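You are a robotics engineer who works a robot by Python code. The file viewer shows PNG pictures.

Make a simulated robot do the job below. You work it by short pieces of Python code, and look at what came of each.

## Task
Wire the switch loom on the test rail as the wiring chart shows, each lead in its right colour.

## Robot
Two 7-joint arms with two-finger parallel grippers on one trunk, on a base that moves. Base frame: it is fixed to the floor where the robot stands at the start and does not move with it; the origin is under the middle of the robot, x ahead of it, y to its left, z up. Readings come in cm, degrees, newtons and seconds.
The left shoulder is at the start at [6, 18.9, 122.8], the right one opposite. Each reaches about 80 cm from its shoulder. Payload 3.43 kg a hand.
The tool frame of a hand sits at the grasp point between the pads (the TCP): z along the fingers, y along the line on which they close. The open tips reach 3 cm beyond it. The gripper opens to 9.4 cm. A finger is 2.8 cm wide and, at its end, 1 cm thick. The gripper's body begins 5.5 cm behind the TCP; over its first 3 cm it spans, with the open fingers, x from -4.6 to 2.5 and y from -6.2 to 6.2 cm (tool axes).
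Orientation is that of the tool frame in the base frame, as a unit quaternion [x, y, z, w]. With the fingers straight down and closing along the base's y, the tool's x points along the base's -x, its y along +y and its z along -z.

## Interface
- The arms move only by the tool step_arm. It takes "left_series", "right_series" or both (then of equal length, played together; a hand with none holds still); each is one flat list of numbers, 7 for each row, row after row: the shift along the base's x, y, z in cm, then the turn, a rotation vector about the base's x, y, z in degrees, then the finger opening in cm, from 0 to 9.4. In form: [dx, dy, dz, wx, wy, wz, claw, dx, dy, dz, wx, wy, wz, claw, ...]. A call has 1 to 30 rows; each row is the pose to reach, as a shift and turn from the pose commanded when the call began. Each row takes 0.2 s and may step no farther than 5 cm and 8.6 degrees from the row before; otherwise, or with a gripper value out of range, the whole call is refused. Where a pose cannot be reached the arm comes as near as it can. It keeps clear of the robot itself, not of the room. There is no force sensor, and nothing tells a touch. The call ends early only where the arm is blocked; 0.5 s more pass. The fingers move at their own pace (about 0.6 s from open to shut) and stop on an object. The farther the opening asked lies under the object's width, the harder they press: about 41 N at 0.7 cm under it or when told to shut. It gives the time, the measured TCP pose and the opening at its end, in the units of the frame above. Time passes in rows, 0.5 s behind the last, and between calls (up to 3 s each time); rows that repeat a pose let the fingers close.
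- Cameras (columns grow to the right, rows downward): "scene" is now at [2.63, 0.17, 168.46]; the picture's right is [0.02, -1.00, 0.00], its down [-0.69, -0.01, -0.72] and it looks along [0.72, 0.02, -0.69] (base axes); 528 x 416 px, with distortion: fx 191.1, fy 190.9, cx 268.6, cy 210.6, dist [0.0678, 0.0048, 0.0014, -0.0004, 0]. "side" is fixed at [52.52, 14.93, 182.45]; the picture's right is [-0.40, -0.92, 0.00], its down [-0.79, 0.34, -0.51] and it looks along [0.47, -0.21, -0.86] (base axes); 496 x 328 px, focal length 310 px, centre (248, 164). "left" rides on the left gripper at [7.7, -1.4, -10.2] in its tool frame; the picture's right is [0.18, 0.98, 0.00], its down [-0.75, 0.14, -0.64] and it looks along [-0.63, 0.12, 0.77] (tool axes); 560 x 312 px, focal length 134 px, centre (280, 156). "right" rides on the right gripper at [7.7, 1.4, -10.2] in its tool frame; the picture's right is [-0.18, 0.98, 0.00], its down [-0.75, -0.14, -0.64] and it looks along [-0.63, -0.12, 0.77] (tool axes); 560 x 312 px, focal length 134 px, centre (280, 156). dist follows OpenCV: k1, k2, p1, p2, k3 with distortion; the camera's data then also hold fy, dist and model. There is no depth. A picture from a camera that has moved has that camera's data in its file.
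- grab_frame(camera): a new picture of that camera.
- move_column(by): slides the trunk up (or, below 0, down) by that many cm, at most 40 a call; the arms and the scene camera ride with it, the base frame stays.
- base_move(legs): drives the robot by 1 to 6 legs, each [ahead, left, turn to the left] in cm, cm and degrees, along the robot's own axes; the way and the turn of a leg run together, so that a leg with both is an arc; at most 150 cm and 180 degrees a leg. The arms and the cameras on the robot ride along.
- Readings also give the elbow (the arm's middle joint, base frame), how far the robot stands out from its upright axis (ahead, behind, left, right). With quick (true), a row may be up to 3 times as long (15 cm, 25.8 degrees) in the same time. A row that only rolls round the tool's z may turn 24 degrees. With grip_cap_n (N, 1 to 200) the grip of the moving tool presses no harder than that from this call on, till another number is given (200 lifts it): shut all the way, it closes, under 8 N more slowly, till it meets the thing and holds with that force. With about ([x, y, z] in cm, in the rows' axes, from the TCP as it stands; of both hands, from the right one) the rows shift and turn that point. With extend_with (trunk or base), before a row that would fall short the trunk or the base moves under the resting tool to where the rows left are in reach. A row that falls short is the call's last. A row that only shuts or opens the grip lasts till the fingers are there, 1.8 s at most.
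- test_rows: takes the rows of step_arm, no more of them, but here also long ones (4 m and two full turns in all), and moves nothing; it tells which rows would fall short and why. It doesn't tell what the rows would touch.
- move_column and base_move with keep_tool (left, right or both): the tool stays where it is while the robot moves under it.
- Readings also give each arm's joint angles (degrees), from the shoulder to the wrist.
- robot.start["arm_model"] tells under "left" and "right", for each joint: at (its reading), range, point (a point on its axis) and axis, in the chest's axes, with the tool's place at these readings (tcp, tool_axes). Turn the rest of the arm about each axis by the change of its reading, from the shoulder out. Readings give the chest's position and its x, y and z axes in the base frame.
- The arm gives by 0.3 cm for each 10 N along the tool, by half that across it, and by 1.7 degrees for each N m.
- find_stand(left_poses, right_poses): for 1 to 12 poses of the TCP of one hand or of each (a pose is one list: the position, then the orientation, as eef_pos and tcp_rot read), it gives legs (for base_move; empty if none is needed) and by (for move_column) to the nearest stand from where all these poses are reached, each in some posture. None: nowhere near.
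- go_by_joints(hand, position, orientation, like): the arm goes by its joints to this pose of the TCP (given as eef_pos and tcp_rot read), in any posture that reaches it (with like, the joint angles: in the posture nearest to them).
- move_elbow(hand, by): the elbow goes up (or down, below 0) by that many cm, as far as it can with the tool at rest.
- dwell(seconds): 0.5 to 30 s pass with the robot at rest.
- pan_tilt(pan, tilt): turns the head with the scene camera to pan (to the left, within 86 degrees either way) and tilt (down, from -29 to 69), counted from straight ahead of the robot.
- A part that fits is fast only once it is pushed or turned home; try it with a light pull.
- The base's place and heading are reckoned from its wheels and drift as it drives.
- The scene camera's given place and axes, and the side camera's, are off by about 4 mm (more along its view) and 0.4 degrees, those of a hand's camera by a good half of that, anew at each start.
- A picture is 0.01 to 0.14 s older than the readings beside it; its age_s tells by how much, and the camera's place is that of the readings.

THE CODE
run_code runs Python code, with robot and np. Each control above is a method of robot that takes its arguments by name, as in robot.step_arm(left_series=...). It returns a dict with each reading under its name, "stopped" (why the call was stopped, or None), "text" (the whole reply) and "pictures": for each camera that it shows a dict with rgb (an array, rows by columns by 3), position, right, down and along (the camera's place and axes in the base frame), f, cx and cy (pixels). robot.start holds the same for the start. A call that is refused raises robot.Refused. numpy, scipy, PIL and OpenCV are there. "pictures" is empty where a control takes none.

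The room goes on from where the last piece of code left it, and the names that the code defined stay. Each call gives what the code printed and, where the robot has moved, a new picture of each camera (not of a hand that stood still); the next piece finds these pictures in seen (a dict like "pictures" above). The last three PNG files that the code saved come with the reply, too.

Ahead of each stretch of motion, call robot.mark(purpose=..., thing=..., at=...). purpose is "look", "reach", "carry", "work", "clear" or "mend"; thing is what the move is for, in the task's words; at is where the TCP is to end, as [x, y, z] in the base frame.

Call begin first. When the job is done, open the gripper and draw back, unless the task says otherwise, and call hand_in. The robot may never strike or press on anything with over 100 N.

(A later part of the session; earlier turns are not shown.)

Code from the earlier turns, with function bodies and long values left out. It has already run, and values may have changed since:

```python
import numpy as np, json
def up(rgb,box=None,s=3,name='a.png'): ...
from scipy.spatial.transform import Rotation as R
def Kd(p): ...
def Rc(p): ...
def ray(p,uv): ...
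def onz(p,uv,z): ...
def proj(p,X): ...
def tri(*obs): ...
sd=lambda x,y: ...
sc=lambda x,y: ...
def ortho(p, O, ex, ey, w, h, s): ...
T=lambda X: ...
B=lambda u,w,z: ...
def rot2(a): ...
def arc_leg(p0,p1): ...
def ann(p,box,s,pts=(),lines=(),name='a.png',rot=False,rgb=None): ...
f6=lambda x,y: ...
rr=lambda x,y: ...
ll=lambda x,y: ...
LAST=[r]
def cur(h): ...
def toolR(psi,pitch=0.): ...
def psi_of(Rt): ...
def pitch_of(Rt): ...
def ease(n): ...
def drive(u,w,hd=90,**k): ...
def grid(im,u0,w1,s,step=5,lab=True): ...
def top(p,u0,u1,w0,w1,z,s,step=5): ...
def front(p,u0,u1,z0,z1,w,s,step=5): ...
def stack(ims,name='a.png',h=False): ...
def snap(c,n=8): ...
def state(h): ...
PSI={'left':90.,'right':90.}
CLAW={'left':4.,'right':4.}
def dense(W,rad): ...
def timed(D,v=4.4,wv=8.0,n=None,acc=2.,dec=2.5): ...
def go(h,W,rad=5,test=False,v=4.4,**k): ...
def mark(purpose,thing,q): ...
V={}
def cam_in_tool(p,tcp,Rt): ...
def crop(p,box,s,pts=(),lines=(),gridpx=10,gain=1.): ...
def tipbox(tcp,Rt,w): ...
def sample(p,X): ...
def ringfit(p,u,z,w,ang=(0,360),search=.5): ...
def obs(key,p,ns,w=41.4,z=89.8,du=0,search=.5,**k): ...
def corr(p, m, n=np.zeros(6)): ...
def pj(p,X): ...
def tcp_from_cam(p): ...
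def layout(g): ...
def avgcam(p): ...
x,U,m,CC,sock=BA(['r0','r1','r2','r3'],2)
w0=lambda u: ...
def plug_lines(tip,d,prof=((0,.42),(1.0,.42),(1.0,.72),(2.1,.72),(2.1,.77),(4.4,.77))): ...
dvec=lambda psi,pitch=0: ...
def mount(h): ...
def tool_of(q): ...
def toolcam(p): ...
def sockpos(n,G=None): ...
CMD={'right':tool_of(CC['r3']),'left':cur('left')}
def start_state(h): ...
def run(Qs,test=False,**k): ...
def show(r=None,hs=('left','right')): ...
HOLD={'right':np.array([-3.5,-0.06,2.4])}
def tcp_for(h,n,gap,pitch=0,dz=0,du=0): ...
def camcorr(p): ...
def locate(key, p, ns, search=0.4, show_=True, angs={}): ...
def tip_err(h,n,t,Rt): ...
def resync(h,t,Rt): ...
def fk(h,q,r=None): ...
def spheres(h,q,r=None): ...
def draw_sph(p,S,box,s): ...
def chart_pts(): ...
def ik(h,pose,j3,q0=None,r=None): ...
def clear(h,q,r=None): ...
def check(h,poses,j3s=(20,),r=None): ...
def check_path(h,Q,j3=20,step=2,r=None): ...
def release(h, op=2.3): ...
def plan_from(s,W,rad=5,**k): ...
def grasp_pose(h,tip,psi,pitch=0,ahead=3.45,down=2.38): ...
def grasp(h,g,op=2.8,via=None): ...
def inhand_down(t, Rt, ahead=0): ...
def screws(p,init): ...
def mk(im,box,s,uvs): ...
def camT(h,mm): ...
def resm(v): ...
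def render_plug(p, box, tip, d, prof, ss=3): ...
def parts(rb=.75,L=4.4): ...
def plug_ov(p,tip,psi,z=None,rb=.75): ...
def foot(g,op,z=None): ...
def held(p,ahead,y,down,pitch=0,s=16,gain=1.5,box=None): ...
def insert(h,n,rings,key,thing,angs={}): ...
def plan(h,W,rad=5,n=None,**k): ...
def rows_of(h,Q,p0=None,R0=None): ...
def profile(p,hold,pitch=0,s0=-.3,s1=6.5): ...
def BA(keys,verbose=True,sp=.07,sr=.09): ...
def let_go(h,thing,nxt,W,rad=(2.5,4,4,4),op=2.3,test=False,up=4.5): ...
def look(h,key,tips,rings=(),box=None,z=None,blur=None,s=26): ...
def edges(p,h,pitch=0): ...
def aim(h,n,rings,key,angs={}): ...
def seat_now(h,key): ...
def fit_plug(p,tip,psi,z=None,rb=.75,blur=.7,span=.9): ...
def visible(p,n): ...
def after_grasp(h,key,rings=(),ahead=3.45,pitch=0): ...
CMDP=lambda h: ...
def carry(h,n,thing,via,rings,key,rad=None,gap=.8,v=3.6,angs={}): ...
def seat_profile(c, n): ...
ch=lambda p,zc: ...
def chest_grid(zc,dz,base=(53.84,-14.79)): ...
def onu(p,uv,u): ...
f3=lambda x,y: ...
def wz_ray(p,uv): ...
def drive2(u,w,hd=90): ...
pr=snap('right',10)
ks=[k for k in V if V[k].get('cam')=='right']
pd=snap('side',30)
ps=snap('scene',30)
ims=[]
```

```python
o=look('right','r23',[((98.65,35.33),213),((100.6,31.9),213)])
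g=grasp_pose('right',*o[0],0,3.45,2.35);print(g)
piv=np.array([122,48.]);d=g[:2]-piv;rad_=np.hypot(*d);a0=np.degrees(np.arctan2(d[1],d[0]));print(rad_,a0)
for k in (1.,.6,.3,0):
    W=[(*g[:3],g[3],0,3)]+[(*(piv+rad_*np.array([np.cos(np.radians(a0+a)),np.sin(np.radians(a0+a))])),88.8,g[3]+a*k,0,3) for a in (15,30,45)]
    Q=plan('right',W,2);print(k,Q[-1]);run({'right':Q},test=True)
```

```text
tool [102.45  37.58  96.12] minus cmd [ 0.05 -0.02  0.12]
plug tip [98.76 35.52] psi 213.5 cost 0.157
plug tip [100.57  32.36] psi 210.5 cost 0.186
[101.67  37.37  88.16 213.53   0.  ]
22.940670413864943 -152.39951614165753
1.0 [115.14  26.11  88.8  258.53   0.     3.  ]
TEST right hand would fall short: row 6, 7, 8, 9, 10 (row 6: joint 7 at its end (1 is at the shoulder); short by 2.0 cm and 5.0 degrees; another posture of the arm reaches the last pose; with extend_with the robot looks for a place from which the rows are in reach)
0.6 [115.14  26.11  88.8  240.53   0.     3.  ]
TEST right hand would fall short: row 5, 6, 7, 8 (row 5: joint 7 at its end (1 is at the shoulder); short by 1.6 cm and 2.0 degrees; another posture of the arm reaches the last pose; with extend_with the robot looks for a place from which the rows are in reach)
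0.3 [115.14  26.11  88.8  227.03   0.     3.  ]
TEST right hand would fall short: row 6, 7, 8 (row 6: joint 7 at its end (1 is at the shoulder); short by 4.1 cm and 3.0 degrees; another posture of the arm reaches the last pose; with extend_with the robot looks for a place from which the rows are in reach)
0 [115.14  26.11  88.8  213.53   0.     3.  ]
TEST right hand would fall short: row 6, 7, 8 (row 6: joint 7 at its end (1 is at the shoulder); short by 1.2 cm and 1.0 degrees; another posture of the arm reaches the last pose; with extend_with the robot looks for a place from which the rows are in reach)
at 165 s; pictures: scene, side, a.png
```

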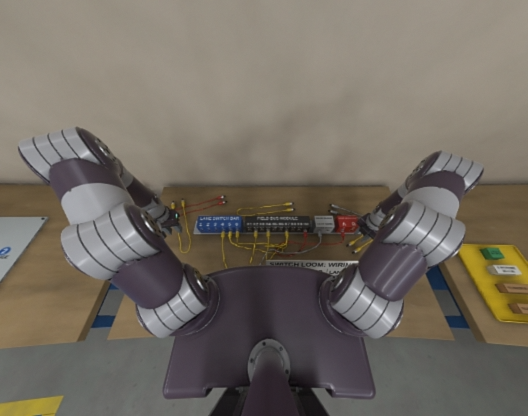

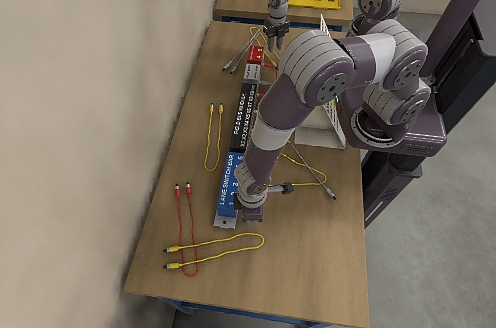

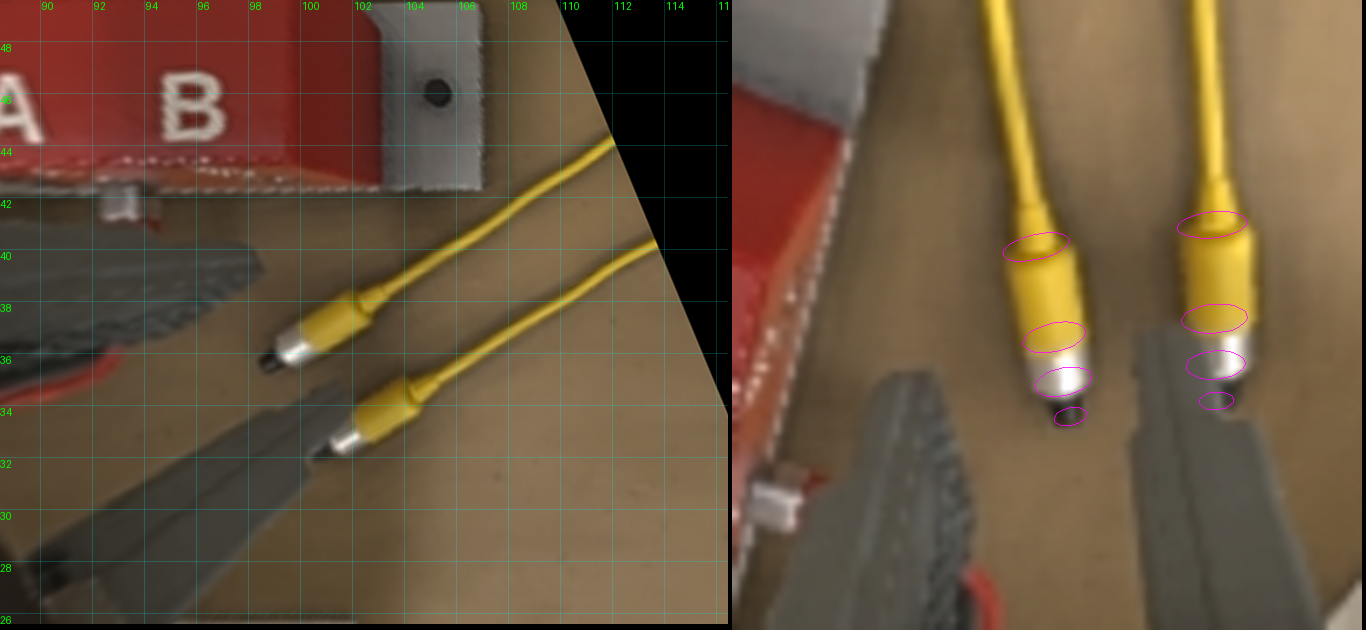

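```python
def rows_R(h,poses):
    X0,R0=CMD[h];out=[]
    for (u,w,z,psi,pitch,roll,claw) in poses:
        Rt=toolR(psi,pitch)*R.from_rotvec([roll,0,0],degrees=True)
        out+=list(B(u,w,z)-X0)+list((Rt*R0.inv()).as_rotvec(degrees=True))+[claw]
    return [float(x) for x in out]
for roll in (-15,-8,8,15):
  for pt in (0,-10,10):
    P=[(102,37.5,92,213.4,0,0,3),(*g[:3],213.5,0,0,3)]
    for a in np.linspace(0,45,10)[1:]:
        f=min(1,a/25)
        P.append((*(piv+rad_*np.array([np.cos(np.radians(a0+a)),np.sin(np.radians(a0+a))])),88.9,g[3]+a,pt*f,roll*f,3))
    print(roll,pt,robot.test_rows(right_series=rows_R('right',P))['text'][:150])
```

```text
-15 0 every row is in reach
-15 -10 every row is in reach
-15 10 every row is in reach
-8 0 every row is in reach
-8 -10 every row is in reach
-8 10 right hand would fall short: row 11 (row 11: joint 7 at its end (1 is at the shoulder); short by 1.4 cm and 3.0 degrees; another posture of the arm re
8 0 right hand would fall short: row 4, 5, 6, 7, 8, 9, 10, 11 (row 4: joint 3, 7 at its end (1 is at the shoulder); short by 1.0 cm and 4.0 degrees; anoth
8 -10 right hand would fall short: row 3, 4, 5, 6, 7, 8, 9, 10, 11 (row 3: joint 7 at its end (1 is at the shoulder); short by 0.5 cm and 1.0 degrees; anoth
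8 10 right hand would fall short: row 3, 4, 5, 6, 7, 8, 9, 10, 11 (row 3: joint 7 at its end (1 is at the shoulder); short by 0.7 cm and 2.0 degrees; anoth
15 0 right hand would fall short: row 3, 4, 5, 6, 7, 8, 9, 10, 11 (row 3: joint 7 at its end (1 is at the shoulder); short by 0.8 cm and 2.0 degrees; anoth
15 -10 right hand would fall short: row 3, 4, 5, 6, 7, 8, 9, 10, 11 (row 3: joint 7 at its end (1 is at the shoulder); short by 0.8 cm and 2.0 degrees; anoth
15 10 right hand would fall short: row 3, 4, 5, 6, 7, 8, 9, 10, 11 (row 3: joint 7 at its end (1 is at the shoulder); short by 0.8 cm and 2.0 degrees; anoth
at 165 s; pictures: scene, side
```

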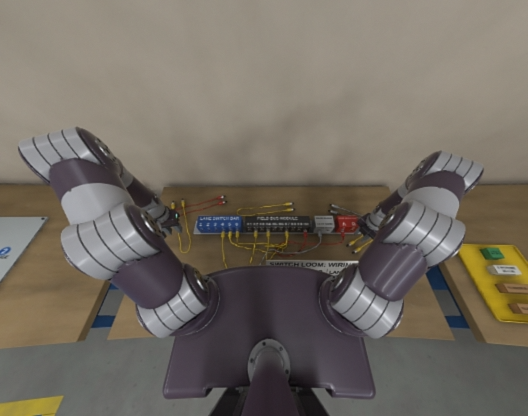

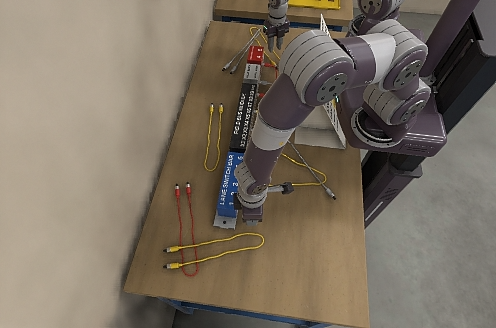

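```python
g[2]=88.25
mark('reach','yellow lead plug',g)
r=grasp('right',g,2.8)
```

```text
7 rows
cmd right [101.67  37.37  88.25 213.53   0.     0.  ] read-cmd [ 0.19 -0.06 -0.06]
right [101.86  37.32  88.19] psi -146.7 pitch 0.2 roll 0.2 w 1.32 q [36.6, 64.7, 28.4, 79.5, -0.6, 7.7, -159.2] elbow [ 97.95  31.76 135.06]
t 167.0 base [ 60.97   1.58 132.67] hd 90.2 stopped None []
at 167 s; pictures: scene, right, side
```

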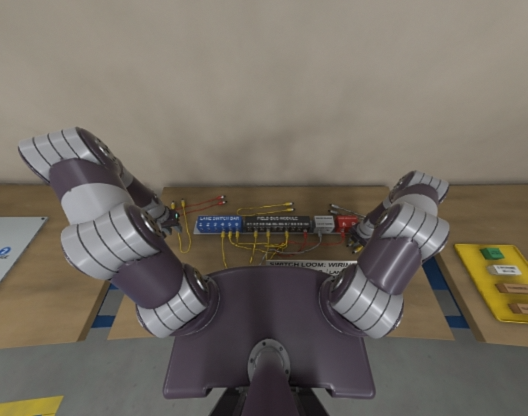

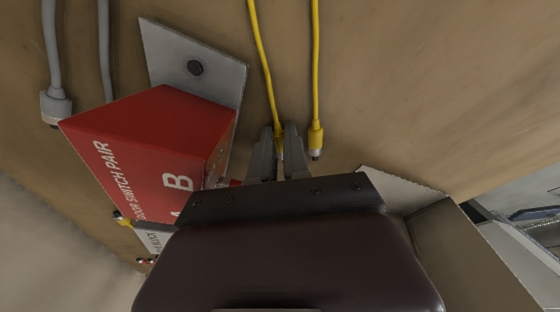

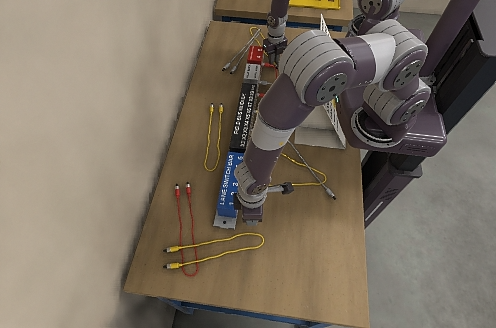

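```python
def run_R(h,P,test=False):
    ser={h+'_series':rows_R(h,P)}
    if test:
        t=robot.test_rows(**ser);print('TEST',t['text']);return t
    r=robot.step_arm(**ser);LAST[0]=r;u,w,z,psi,pitch,roll,claw=P[-1]
    PSI[h]=psi;CLAW[h]=claw;CMD[h]=(B(u,w,z),toolR(psi,pitch)*R.from_rotvec([roll,0,0],degrees=True))
    print('cmd',P[-1],'read-cmd',T(cur(h)[0])-np.array(P[-1][:3]));show(r,[h]);return r
P=[]
for a in [1.5,5,10,15.5,21,26.5,32,37,41,43.5,44]:
    f=min(1,a/18)
    P.append((*(piv+rad_*np.array([np.cos(np.radians(a0+a)),np.sin(np.radians(a0+a))])),88.35+.3*min(1,a/10),g[3]+a,0,-9.5*f,0))
t=run_R('right',P,True)
if 'every row' in t['text']:
    mark('carry','yellow lead',P[-1]);r=run_R('right',P)
    pd=snap('side',10);pr=snap('right',6)
    stack([top(pd,85,130,5,65,85.6,14),top(camcorr(pr),100,130,5,65,85.7,14)],h=True)
```

```text
TEST every row is in reach
cmd (np.float64(114.75898330499416), np.float64(26.232087002649404), 88.64999999999999, np.float64(257.5273447192795), 0, -9.5, 0) read-cmd [-5.35  2.78  0.54]
right [109.41  29.01  89.19] psi -118.4 pitch 0.1 roll 9.8 w 1.32 q [49.1, 53.1, 49.1, 68.8, -57.8, 10.7, -143.5] elbow [100.55  25.69 135.46]
t 169.0 base [ 60.97   1.58 132.55] hd 90.2 stopped stopped in row 8 (right hand): the arm was blocked; the commanded pose is now the measured one ['stopped in row 8 (right hand): the arm was blocked; the commanded pose is now the measured one']
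at 169 s; pictures: scene, right, side, a.png
```

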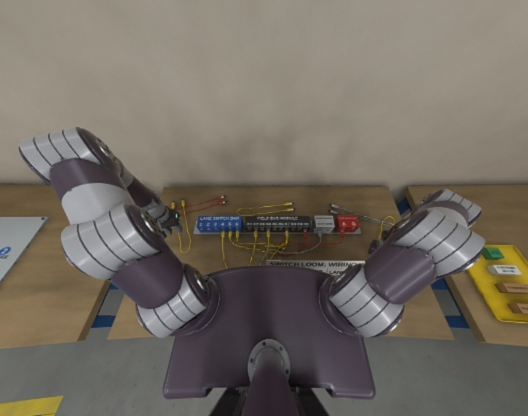

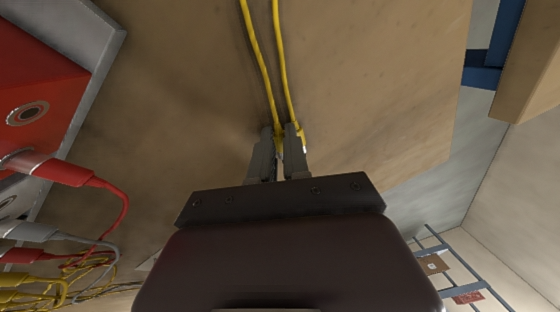

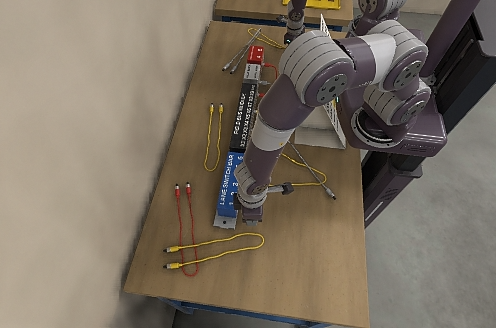

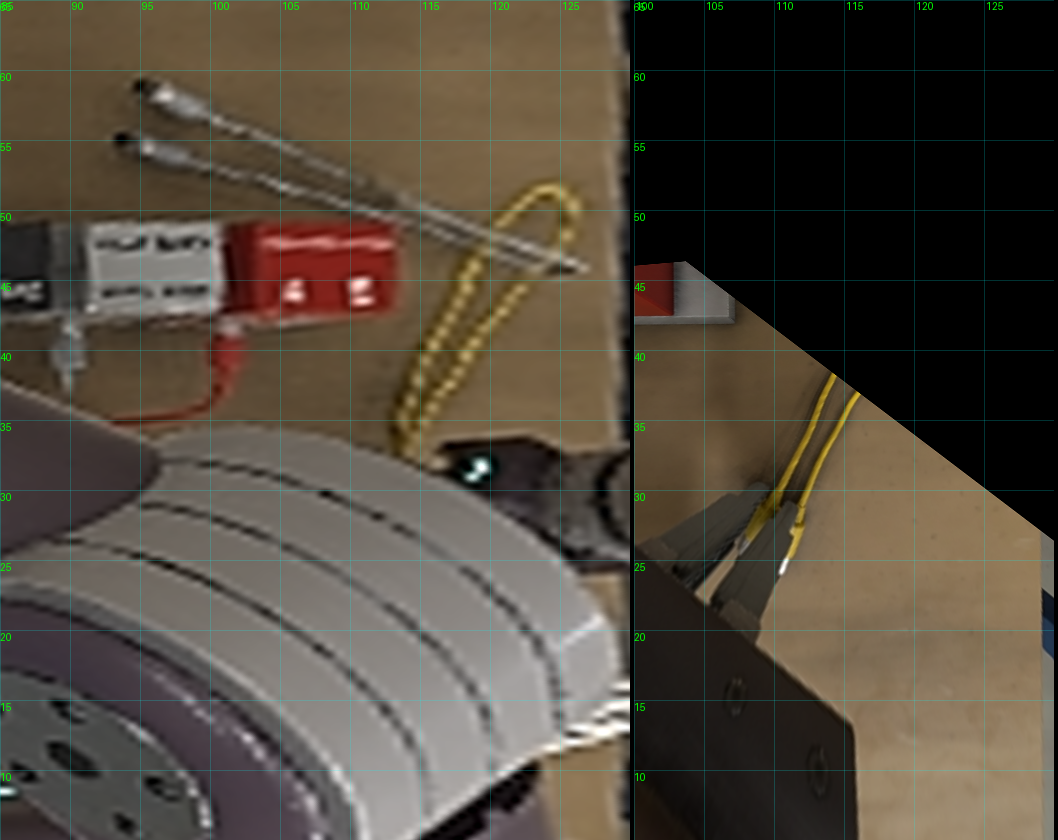

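```python
r=LAST[0];print(r['text'][:1500])
q=np.array(r['right_joint angles']); print(clear('right',q))
pd2=snap('side',20);ps2=snap('scene',20);pr=snap('right',12)
print([k for k in V if V[k].get('cam') in('side','scene')])
stack([crop(pr,(240,100,330,185),10,gridpx=0,gain=1.4),crop(pd2,(260,0,360,160),5,gridpx=0)],'a.png',h=True)
stack([crop(ps,(250,200,480,330),5,gridpx=0),crop(ps2,(250,200,480,330),5,gridpx=0)],'b.png')
```

```text
time_s: 169.0
left_eef_pos: [80.81, 1.31, 103.98]
left_tcp_rot: [-0.561, 0.828, 0.001, 0.0]
left_gripper_width: 2.91
left_joint angles: [35.0, 32.5, 32.3, 100.1, -0.5, 14.9, -24.9]
left_elbow: [81.75, -9.16, 149.38]
right_eef_pos: [151.6, -50.47, 89.19]
right_tcp_rot: [0.962, 0.258, 0.021, 0.083]
right_gripper_width: 1.32
right_joint angles: [49.1, 53.1, 49.1, 68.8, -57.8, 10.7, -143.5]
right_elbow: [142.32, -48.66, 135.46]
right joints allow a turn about the tool's z of: [350.0, -80.0]
trunk travel left (down, up): [-89.9, 9.1]
robot x, y, heading: [95.97, -48.48, 58.6]
stands out: [39.9, 24.1, 44.1, 54.1]
chest position: [96.08, -48.26, 132.55]
chest axes: [[0.5217, 0.8531, -0.0011], [-0.8531, 0.5217, -0.0004], [0.0003, 0.0011, 1.0]]
head pan, tilt: [0.1, 59.9]
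stopped in row 8 (right hand): the arm was blocked; the commanded pose is now the measured one
(np.float64(5.810411477174381), 1)
[]
at 169 s; pictures: a.png, b.png
```

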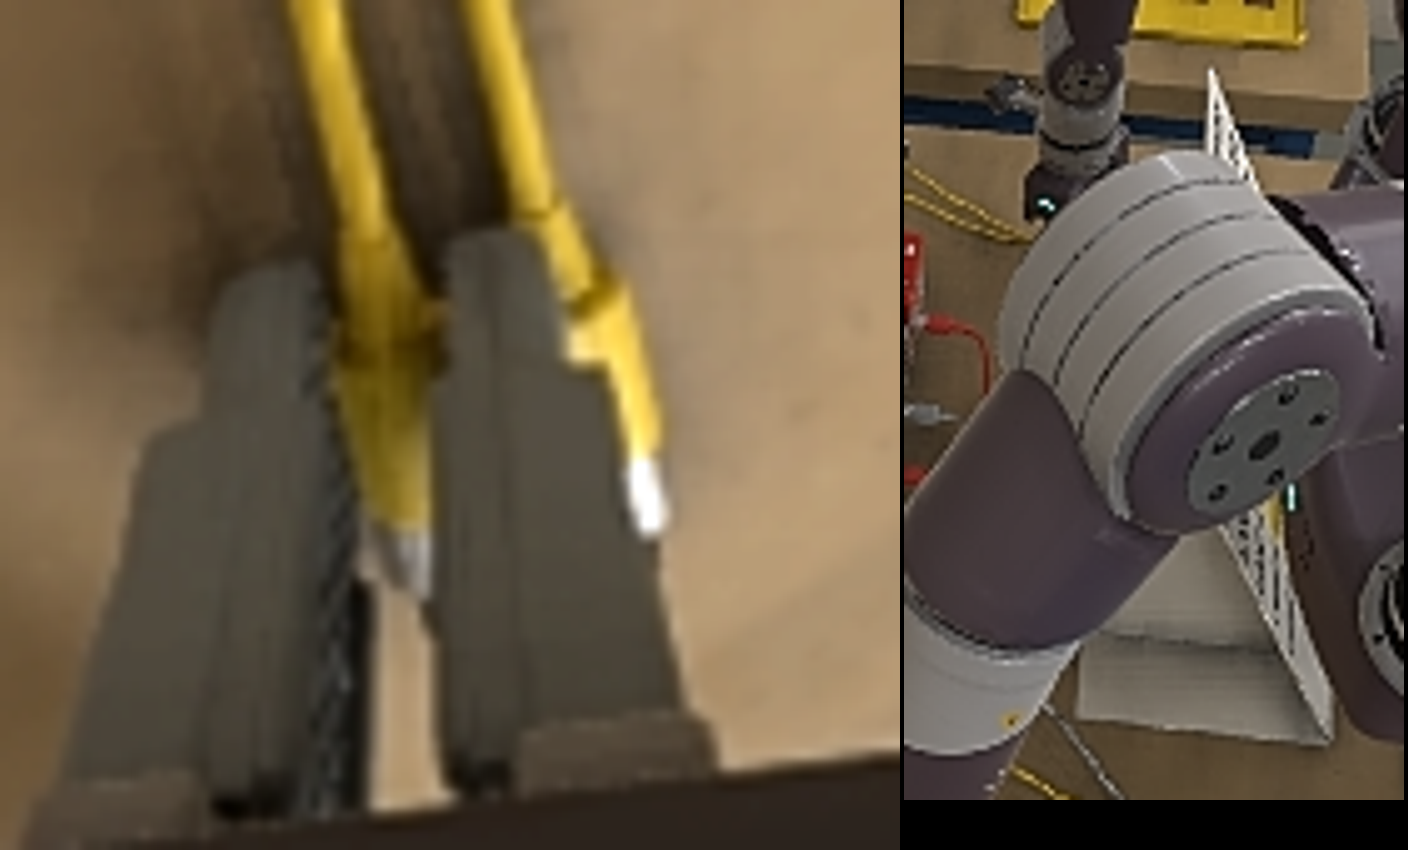

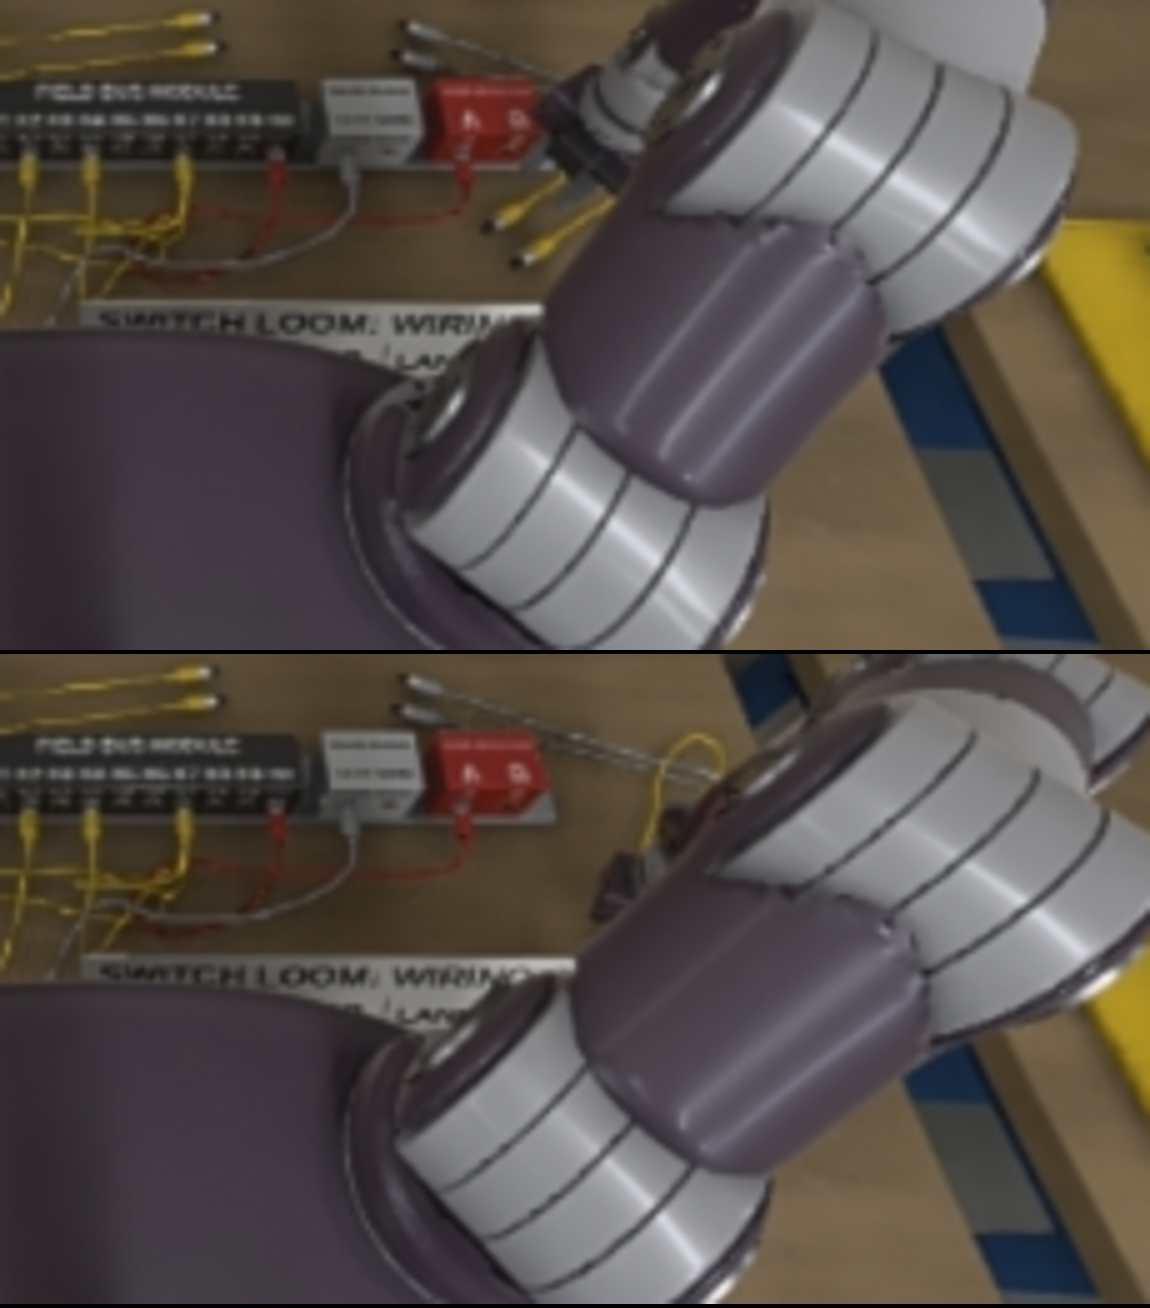

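```python
c=camcorr(pr);t,Rt=tool_of(c);print(T(t),psi_of(Rt),pitch_of(Rt),T(cur('right')[0]))
CMD['right']=(.5*t+.5*cur('right')[0],cur('right')[1])
arc=lambda a,z,roll,cl=0:(*(piv+rad_*np.array([np.cos(np.radians(a0+a)),np.sin(np.radians(a0+a))])),z,g[3]+a,0,roll,cl)
s=T(CMD['right'][0]);d_=s[:2]-piv;print(np.degrees(np.arctan2(d_[1],d_[0]))-a0,np.hypot(*d_))
for roll in (-5,-6,-7):
    P=[arc(26,89.1,-8.5),arc(25,88.6,roll),arc(27,88.47,roll),arc(30,88.47,roll),arc(33.5,88.47,roll),arc(37,88.47,roll),arc(40.5,88.47,roll),arc(44,88.47,roll),arc(46,88.47,roll),arc(46.5,88.47,roll)]
    run_R('right',P,True)
```

```text
[109.35  29.01  89.13] -118.36758683359639 0.1899672839752385 [109.41  29.01  89.19]
28.79060487650844 22.80032165971994
TEST right hand would fall short: row 10 (row 10: joint 7 at its end (1 is at the shoulder); short by 0.5 cm and 1.0 degrees; another posture of the arm reaches the last pose; with extend_with the robot looks for a place from which the rows are in reach)
TEST every row is in reach
TEST every row is in reach
at 169 s; pictures: scene, side
```

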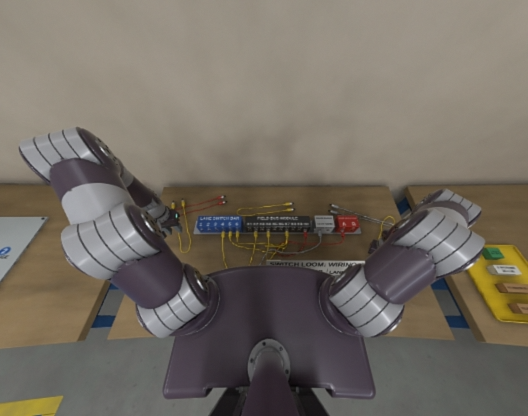

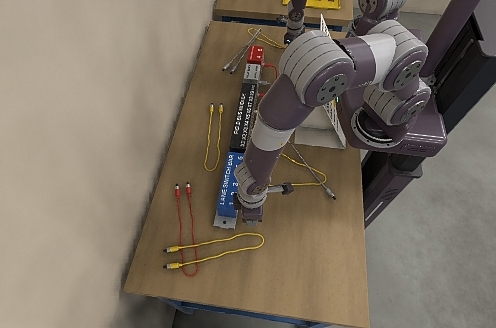

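```python
roll=-6
P=[arc(26,89.1,-8.5),arc(25.3,88.55,roll),arc(27,88.42,roll),arc(30,88.42,roll),arc(33.5,88.42,roll),arc(37,88.42,roll),arc(40.5,88.42,roll),arc(43.5,88.42,roll),arc(45,88.42,roll)]
mark('mend','yellow lead',P[-1]);r=run_R('right',P)
pd=snap('side',10);pr=snap('right',6)
stack([top(pd,85,130,5,65,85.6,14),top(camcorr(pr),100,130,5,65,85.7,14)],h=True)
```

```text
cmd (np.float64(115.13998861183065), np.float64(26.109029194853758), 88.42, np.float64(258.5273447192795), 0, -6, 0) read-cmd [-0.21 -0.07 -0.33]
right [114.93  26.04  88.09] psi -101.6 pitch -0.0 roll 5.4 w 1.33 q [60.7, 78.8, 2.1, 93.2, -62.8, 3.9, -166.3] elbow [107.47  23.26 135.2 ]
t 171.3 base [ 60.97   1.58 132.93] hd 90.2 stopped None []
at 171 s; pictures: scene, right, side, a.png
```

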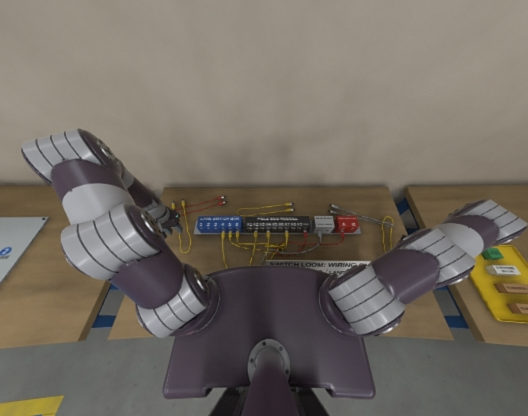

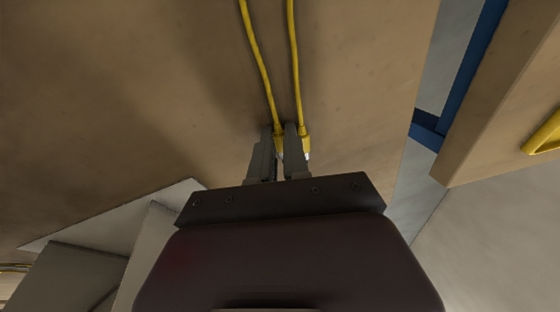

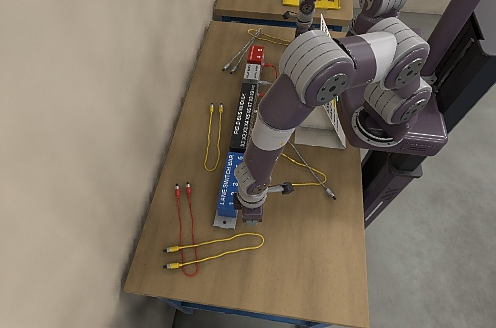

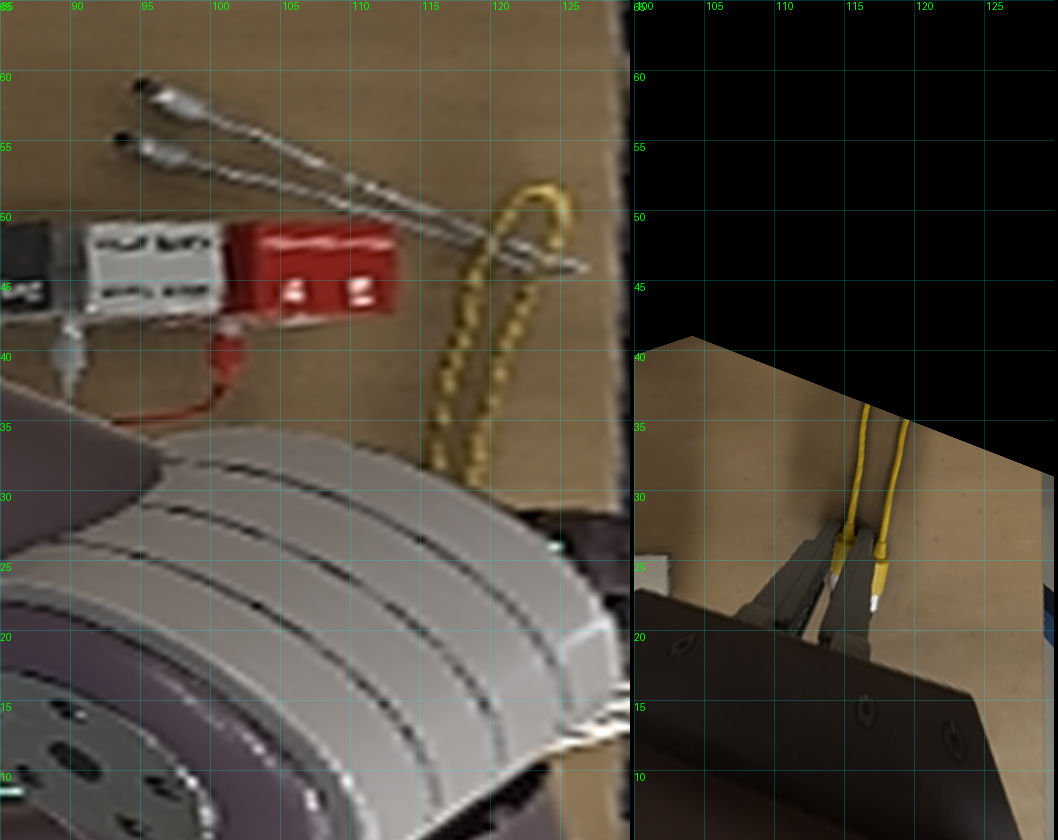

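```python
c=camcorr(pr);t,Rt=tool_of(c);print(T(t),psi_of(Rt),pitch_of(Rt),T(cur('right')[0]))
CMD['right']=(.5*t+.5*cur('right')[0],CMD['right'][1]);s=T(CMD['right'][0])
ps0=PSI['right']
P0=[(s[0],s[1],s[2]+.25,ps0,0,-6,0),(s[0],s[1],s[2]+.4,ps0,0,-6,2.7)]
Q=plan_from((s[0],s[1],s[2]+.4,ps0,0,2.7),[(s[0],s[1]+.3,93.5,ps0-3),(110,38,101,215,0,2.8),(100,55,101,165),(97.8,57.6,95.5,154,0,2.8)],[2.5,6,4],wv=8.0)
n=len(Q);P1=[(*q[:5],-6*np.clip((q[3]-175)/45,0,1),q[5]) for q in Q];print(n)
t=run_R('right',P0+P1,True)
if 'every row' in t['text']:
    mark('clear','yellow lead',(s[0],s[1],93.5));run_R('right',P0)
    mark('reach','grey lead plug',P1[-1]);r=run_R('right',P1)
    o=look('right','r24',[((93.8,59.6),154),((92.5,55.6),161)])
```

```text
[114.87  25.96  88.18] -101.6293227347267 0.05843627665724063 [114.93  26.04  88.09]
16
TEST right hand would fall short: row 5, 6, 7 (row 5: joint 7 at its end (1 is at the shoulder); short by 3.4 cm and 8.0 degrees; another posture of the arm reaches the last pose; with extend_with the robot looks for a place from which the rows are in reach)
at 171 s; pictures: scene, side
```

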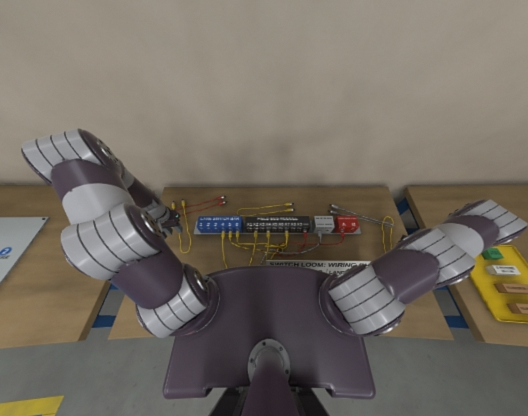

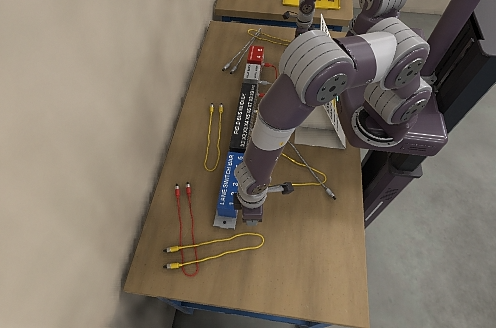

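```python
def mkP1(z1,dpsi,rollmax,psi2):
    Q=plan_from((s[0],s[1],s[2]+.4,ps0,0,2.7),[(s[0],s[1]+.2,z1,ps0-dpsi),(111.5,35,97,psi2,0,2.8),(100,55,101,165),(97.8,57.6,95.5,154,0,2.8)],[1.2,6,4],wv=8.0)
    out=[]
    for i,q in enumerate(Q):
        ro=-6+(rollmax+6)*np.clip((q[2]-s[2]-.6)/3,0,1);out.append((*q[:5],ro*np.clip((q[3]-170)/45,0,1),q[5]))
    return out
for a in [(91,4,-6,210),(91,4,-9,210),(91,6,-9,205),(91,4,-11,215)]:
    P1=mkP1(*a);print(a,len(P1))
    try: run_R('right',P0+P1,True)
    except Exception as e: print(e)
```

```text
(91, 4, -6, 210) 16
TEST every row is in reach
(91, 4, -9, 210) 16
TEST every row is in reach
(91, 6, -9, 205) 16
TEST every row is in reach
(91, 4, -11, 215) 16
TEST every row is in reach
at 171 s; pictures: scene, side
```

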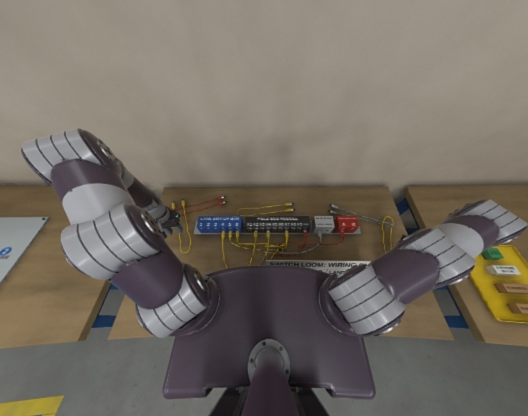

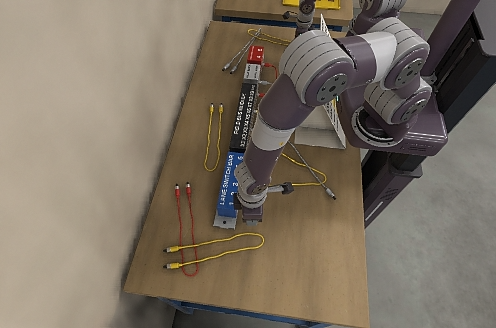

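```python
P1=mkP1(91,4,-8,210)
mark('clear','yellow lead',(s[0],s[1],91));run_R('right',P0)
mark('reach','grey lead plug',P1[-1]);r=run_R('right',P1)
if not r['stopped']:
    o=look('right','r24',[((93.8,59.6),154),((92.5,55.6),161)])
```

```text
cmd (np.float64(114.90027800539818), np.float64(26.00067837502223), np.float64(88.53444714399008), np.float64(258.5273447192795), 0, -6, 2.7) read-cmd [ 0.14  0.15 -0.14]
right [115.04  26.15  88.39] psi -101.6 pitch -0.0 roll 5.4 w 2.75 q [60.7, 79.5, -0.5, 94.9, -60.4, 4.1, -168.7] elbow [107.68  23.24 135.36]
t 172.2 base [ 60.98   1.58 132.98] hd 90.2 stopped None []
cmd (np.float64(97.8), np.float64(57.6), np.float64(95.5), np.float64(154.0), np.float64(0.0), np.float64(-0.0), np.float64(2.8)) read-cmd [ 0.22  0.02 -0.29]
right [98.02 57.62 95.21] psi 153.8 pitch -0.1 roll -0.6 w 2.75 q [20.1, 88.0, -10.6, 60.2, -0.1, 41.6, -83.8] elbow [ 91.05  37.67 133.55]
t 176.8 base [ 60.97   1.58 132.99] hd 90.2 stopped None []
tool [97.99 57.68 95.27] minus cmd [ 0.19  0.08 -0.23]
plug tip [94.25 59.17] psi 155.0 cost 0.138
plug tip [92.93 55.33] psi 161.2 cost 0.119
at 177 s; pictures: scene, right, side, a.png
```

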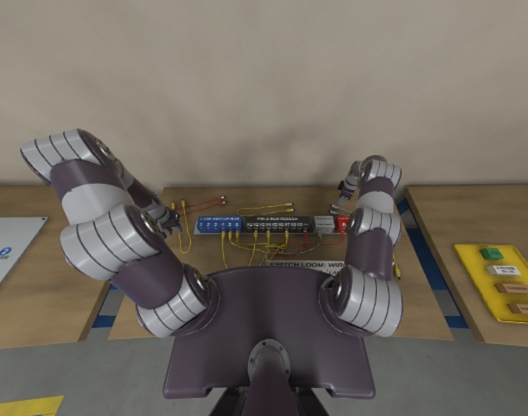

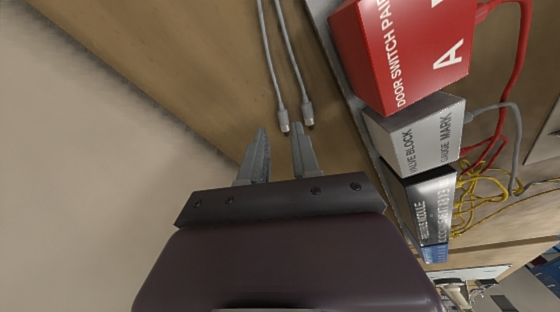

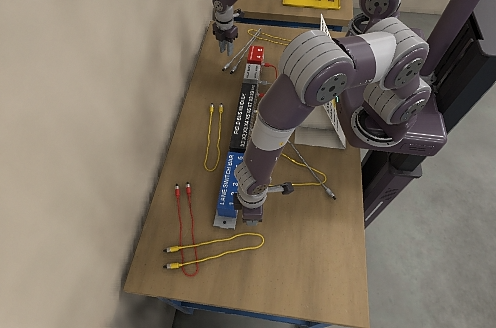

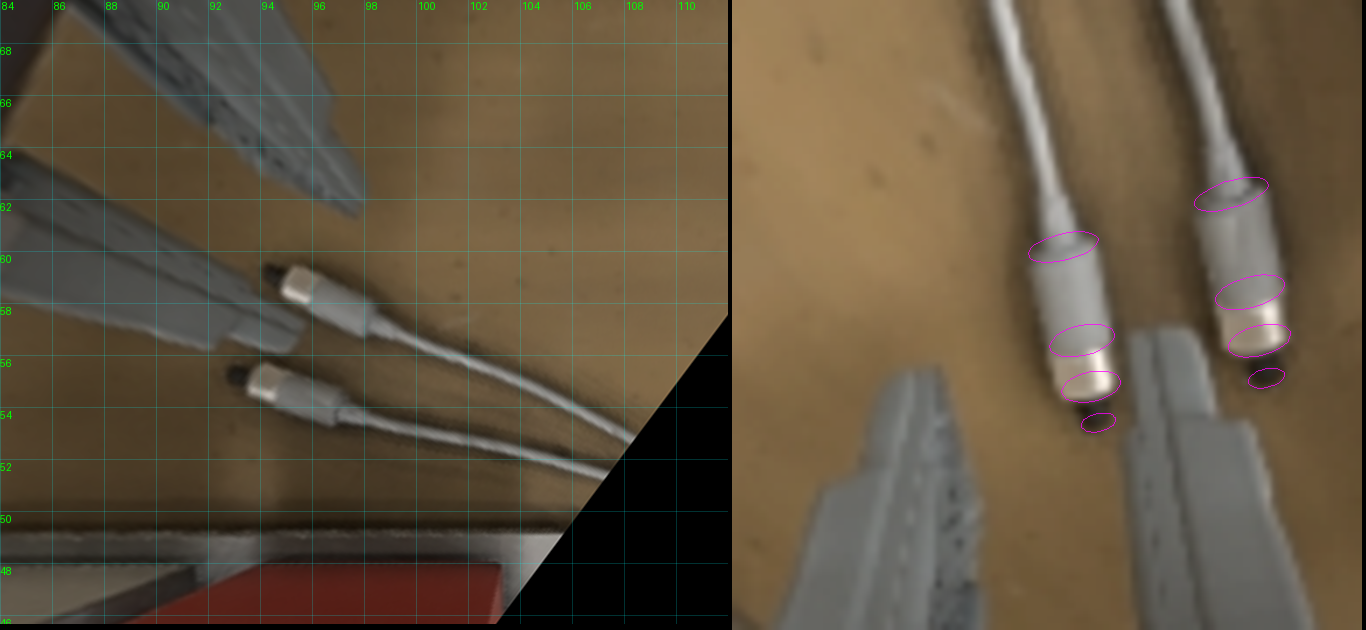

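```python
t,Rt=tool_of(CC['r24']);Rm=R.concatenate([Rt,cur('right')[1]]).mean();print((Rm*CMD['right'][1].inv()).as_rotvec(degrees=True))
CMD['right']=(t,Rm)
g=grasp_pose('right',*o[0],0,3.45,2.38);print(g)
tt=run({'right':plan('right',[(*g,2.8)],1.5)},test=True)
if 'every row' in tt['text']:
    mark('reach','grey lead plug',g);r=grasp('right',g,2.8)
    after_grasp('right','r25')
    H=HOLD['right'];stack([held(V['r25'],-H[0],H[1],H[2],0,s=8,box=(190,90,370,195))])
```

```text
[ 0.25 -0.53 -0.19]
[ 97.35  57.66  88.19 155.04   0.  ]
TEST every row is in reach
7 rows
cmd right [ 97.35  57.66  88.19 155.04   0.     0.  ] read-cmd [-0.03  0.04  0.12]
right [97.33 57.7  88.31] psi 155.1 pitch 0.0 roll 0.2 w 1.39 q [19.5, 103.3, -11.2, 42.0, 0.2, 45.9, -84.6] elbow [ 89.89  37.25 125.17]
t 178.9 base [ 60.97   1.58 132.99] hd 90.2 stopped None []
tool [97.28 57.71 88.35] minus cmd [-0.07  0.05  0.16]
down 2.464126949684212
edges: nut/body 1.62 rear 4.38
at 179 s; pictures: scene, right, side, a.png
```

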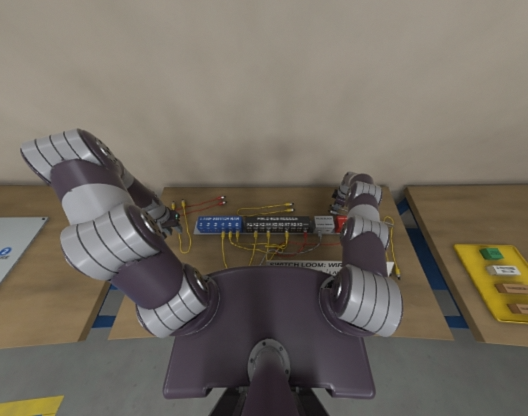

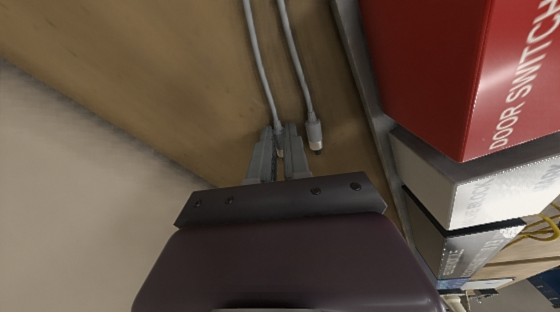

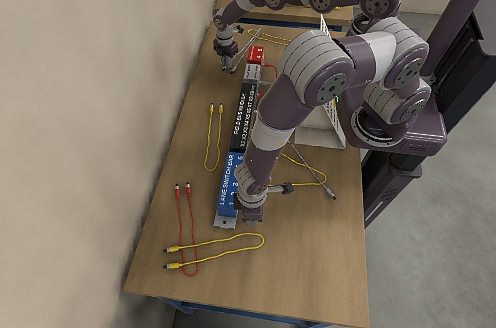

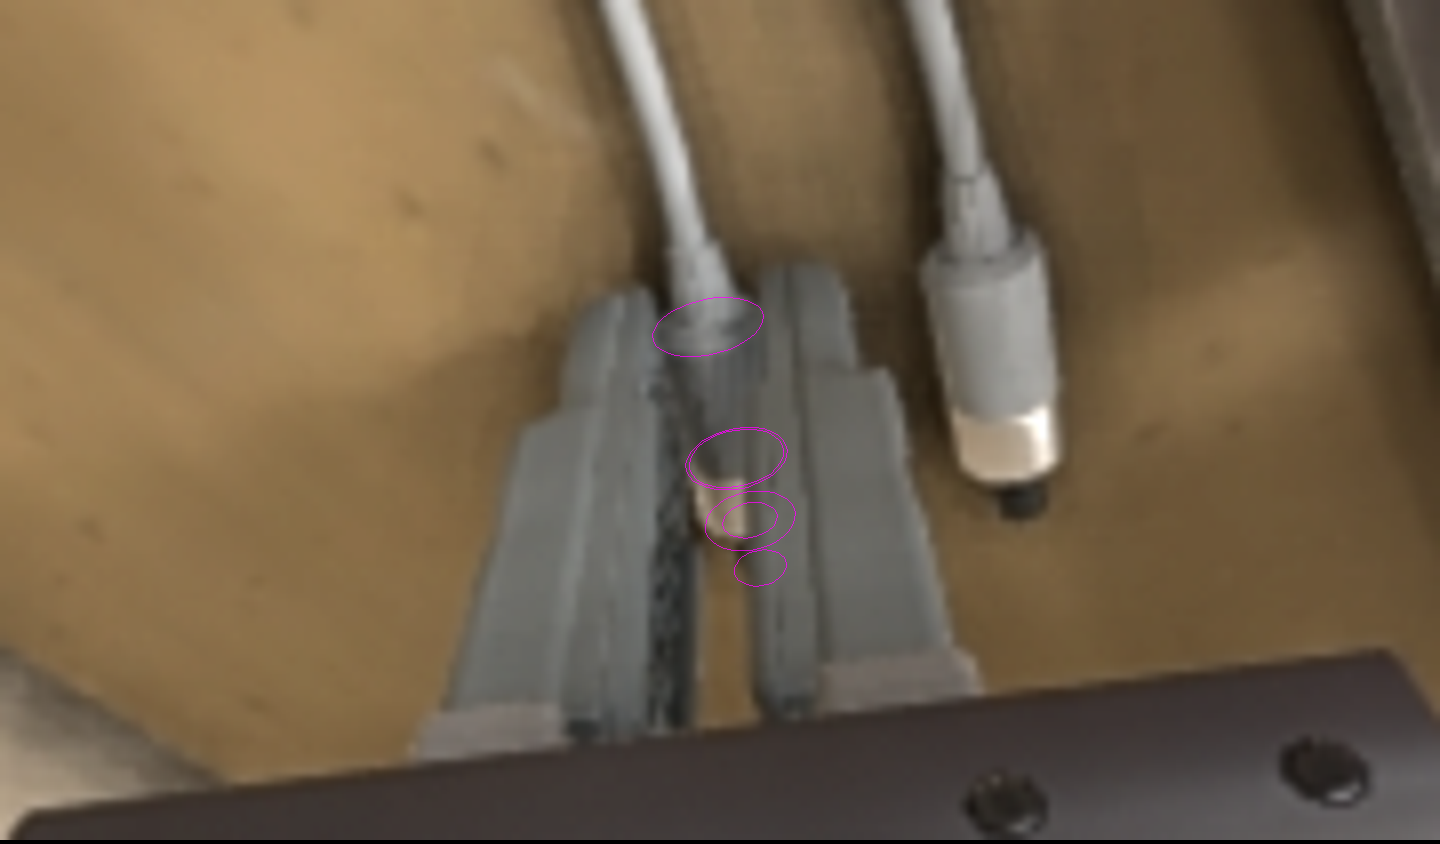

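```python
HOLD['right']=np.array([-3.47,-0.06,2.48])
res=carry('right','MARK','grey lead plug to MARK',[(97.4,56,101,152,0,0),(93,40,102.5,105,0,0)],['X6','X8','X9','B'],'r26',rad=[4,4,1.2])
pd=snap('side',10);stack([top(pd,60,130,5,70,85.6,14)],'b.png')
```

```text
14 rows
clear/err [(12.7, 13, 0.0), (20.5, 12, 0.0), (17.1, 23, 0.0), (7.9, 23, 0.0), (8.7, 23, 0.0), (9.3, 23, 0.0)]
TEST every row is in reach
cmd right [89.47 37.77 91.94 90.48  0.    0.  ] read-cmd [0.04 0.16 0.26]
right [89.51 37.93 92.2 ] psi 90.8 pitch 0.2 roll -0.1 w 1.37 q [17.9, 63.1, 15.3, 106.6, 0.4, -5.4, -18.8] elbow [ 88.91  36.62 140.1 ]
t 182.2 base [ 60.97   1.58 132.99] hd 90.2 stopped None []
   X6 [0.27 0.19] 0.72;   X8 [0.22 0.21] 0.46;   X9 [0.18 0.21] 0.43;   B [-0.24  0.29] 0.22;
 r26 tool [89.44 37.73 92.15] psi 90.68 pitch 0.18 minus cmd [-0.04 -0.04  0.21] res 0.4
tip-socket [-0.04 -0.83  0.22]
edges: nut/body 1.50 rear 4.37
at 182 s; pictures: scene, right, side, a.png, b.png
```

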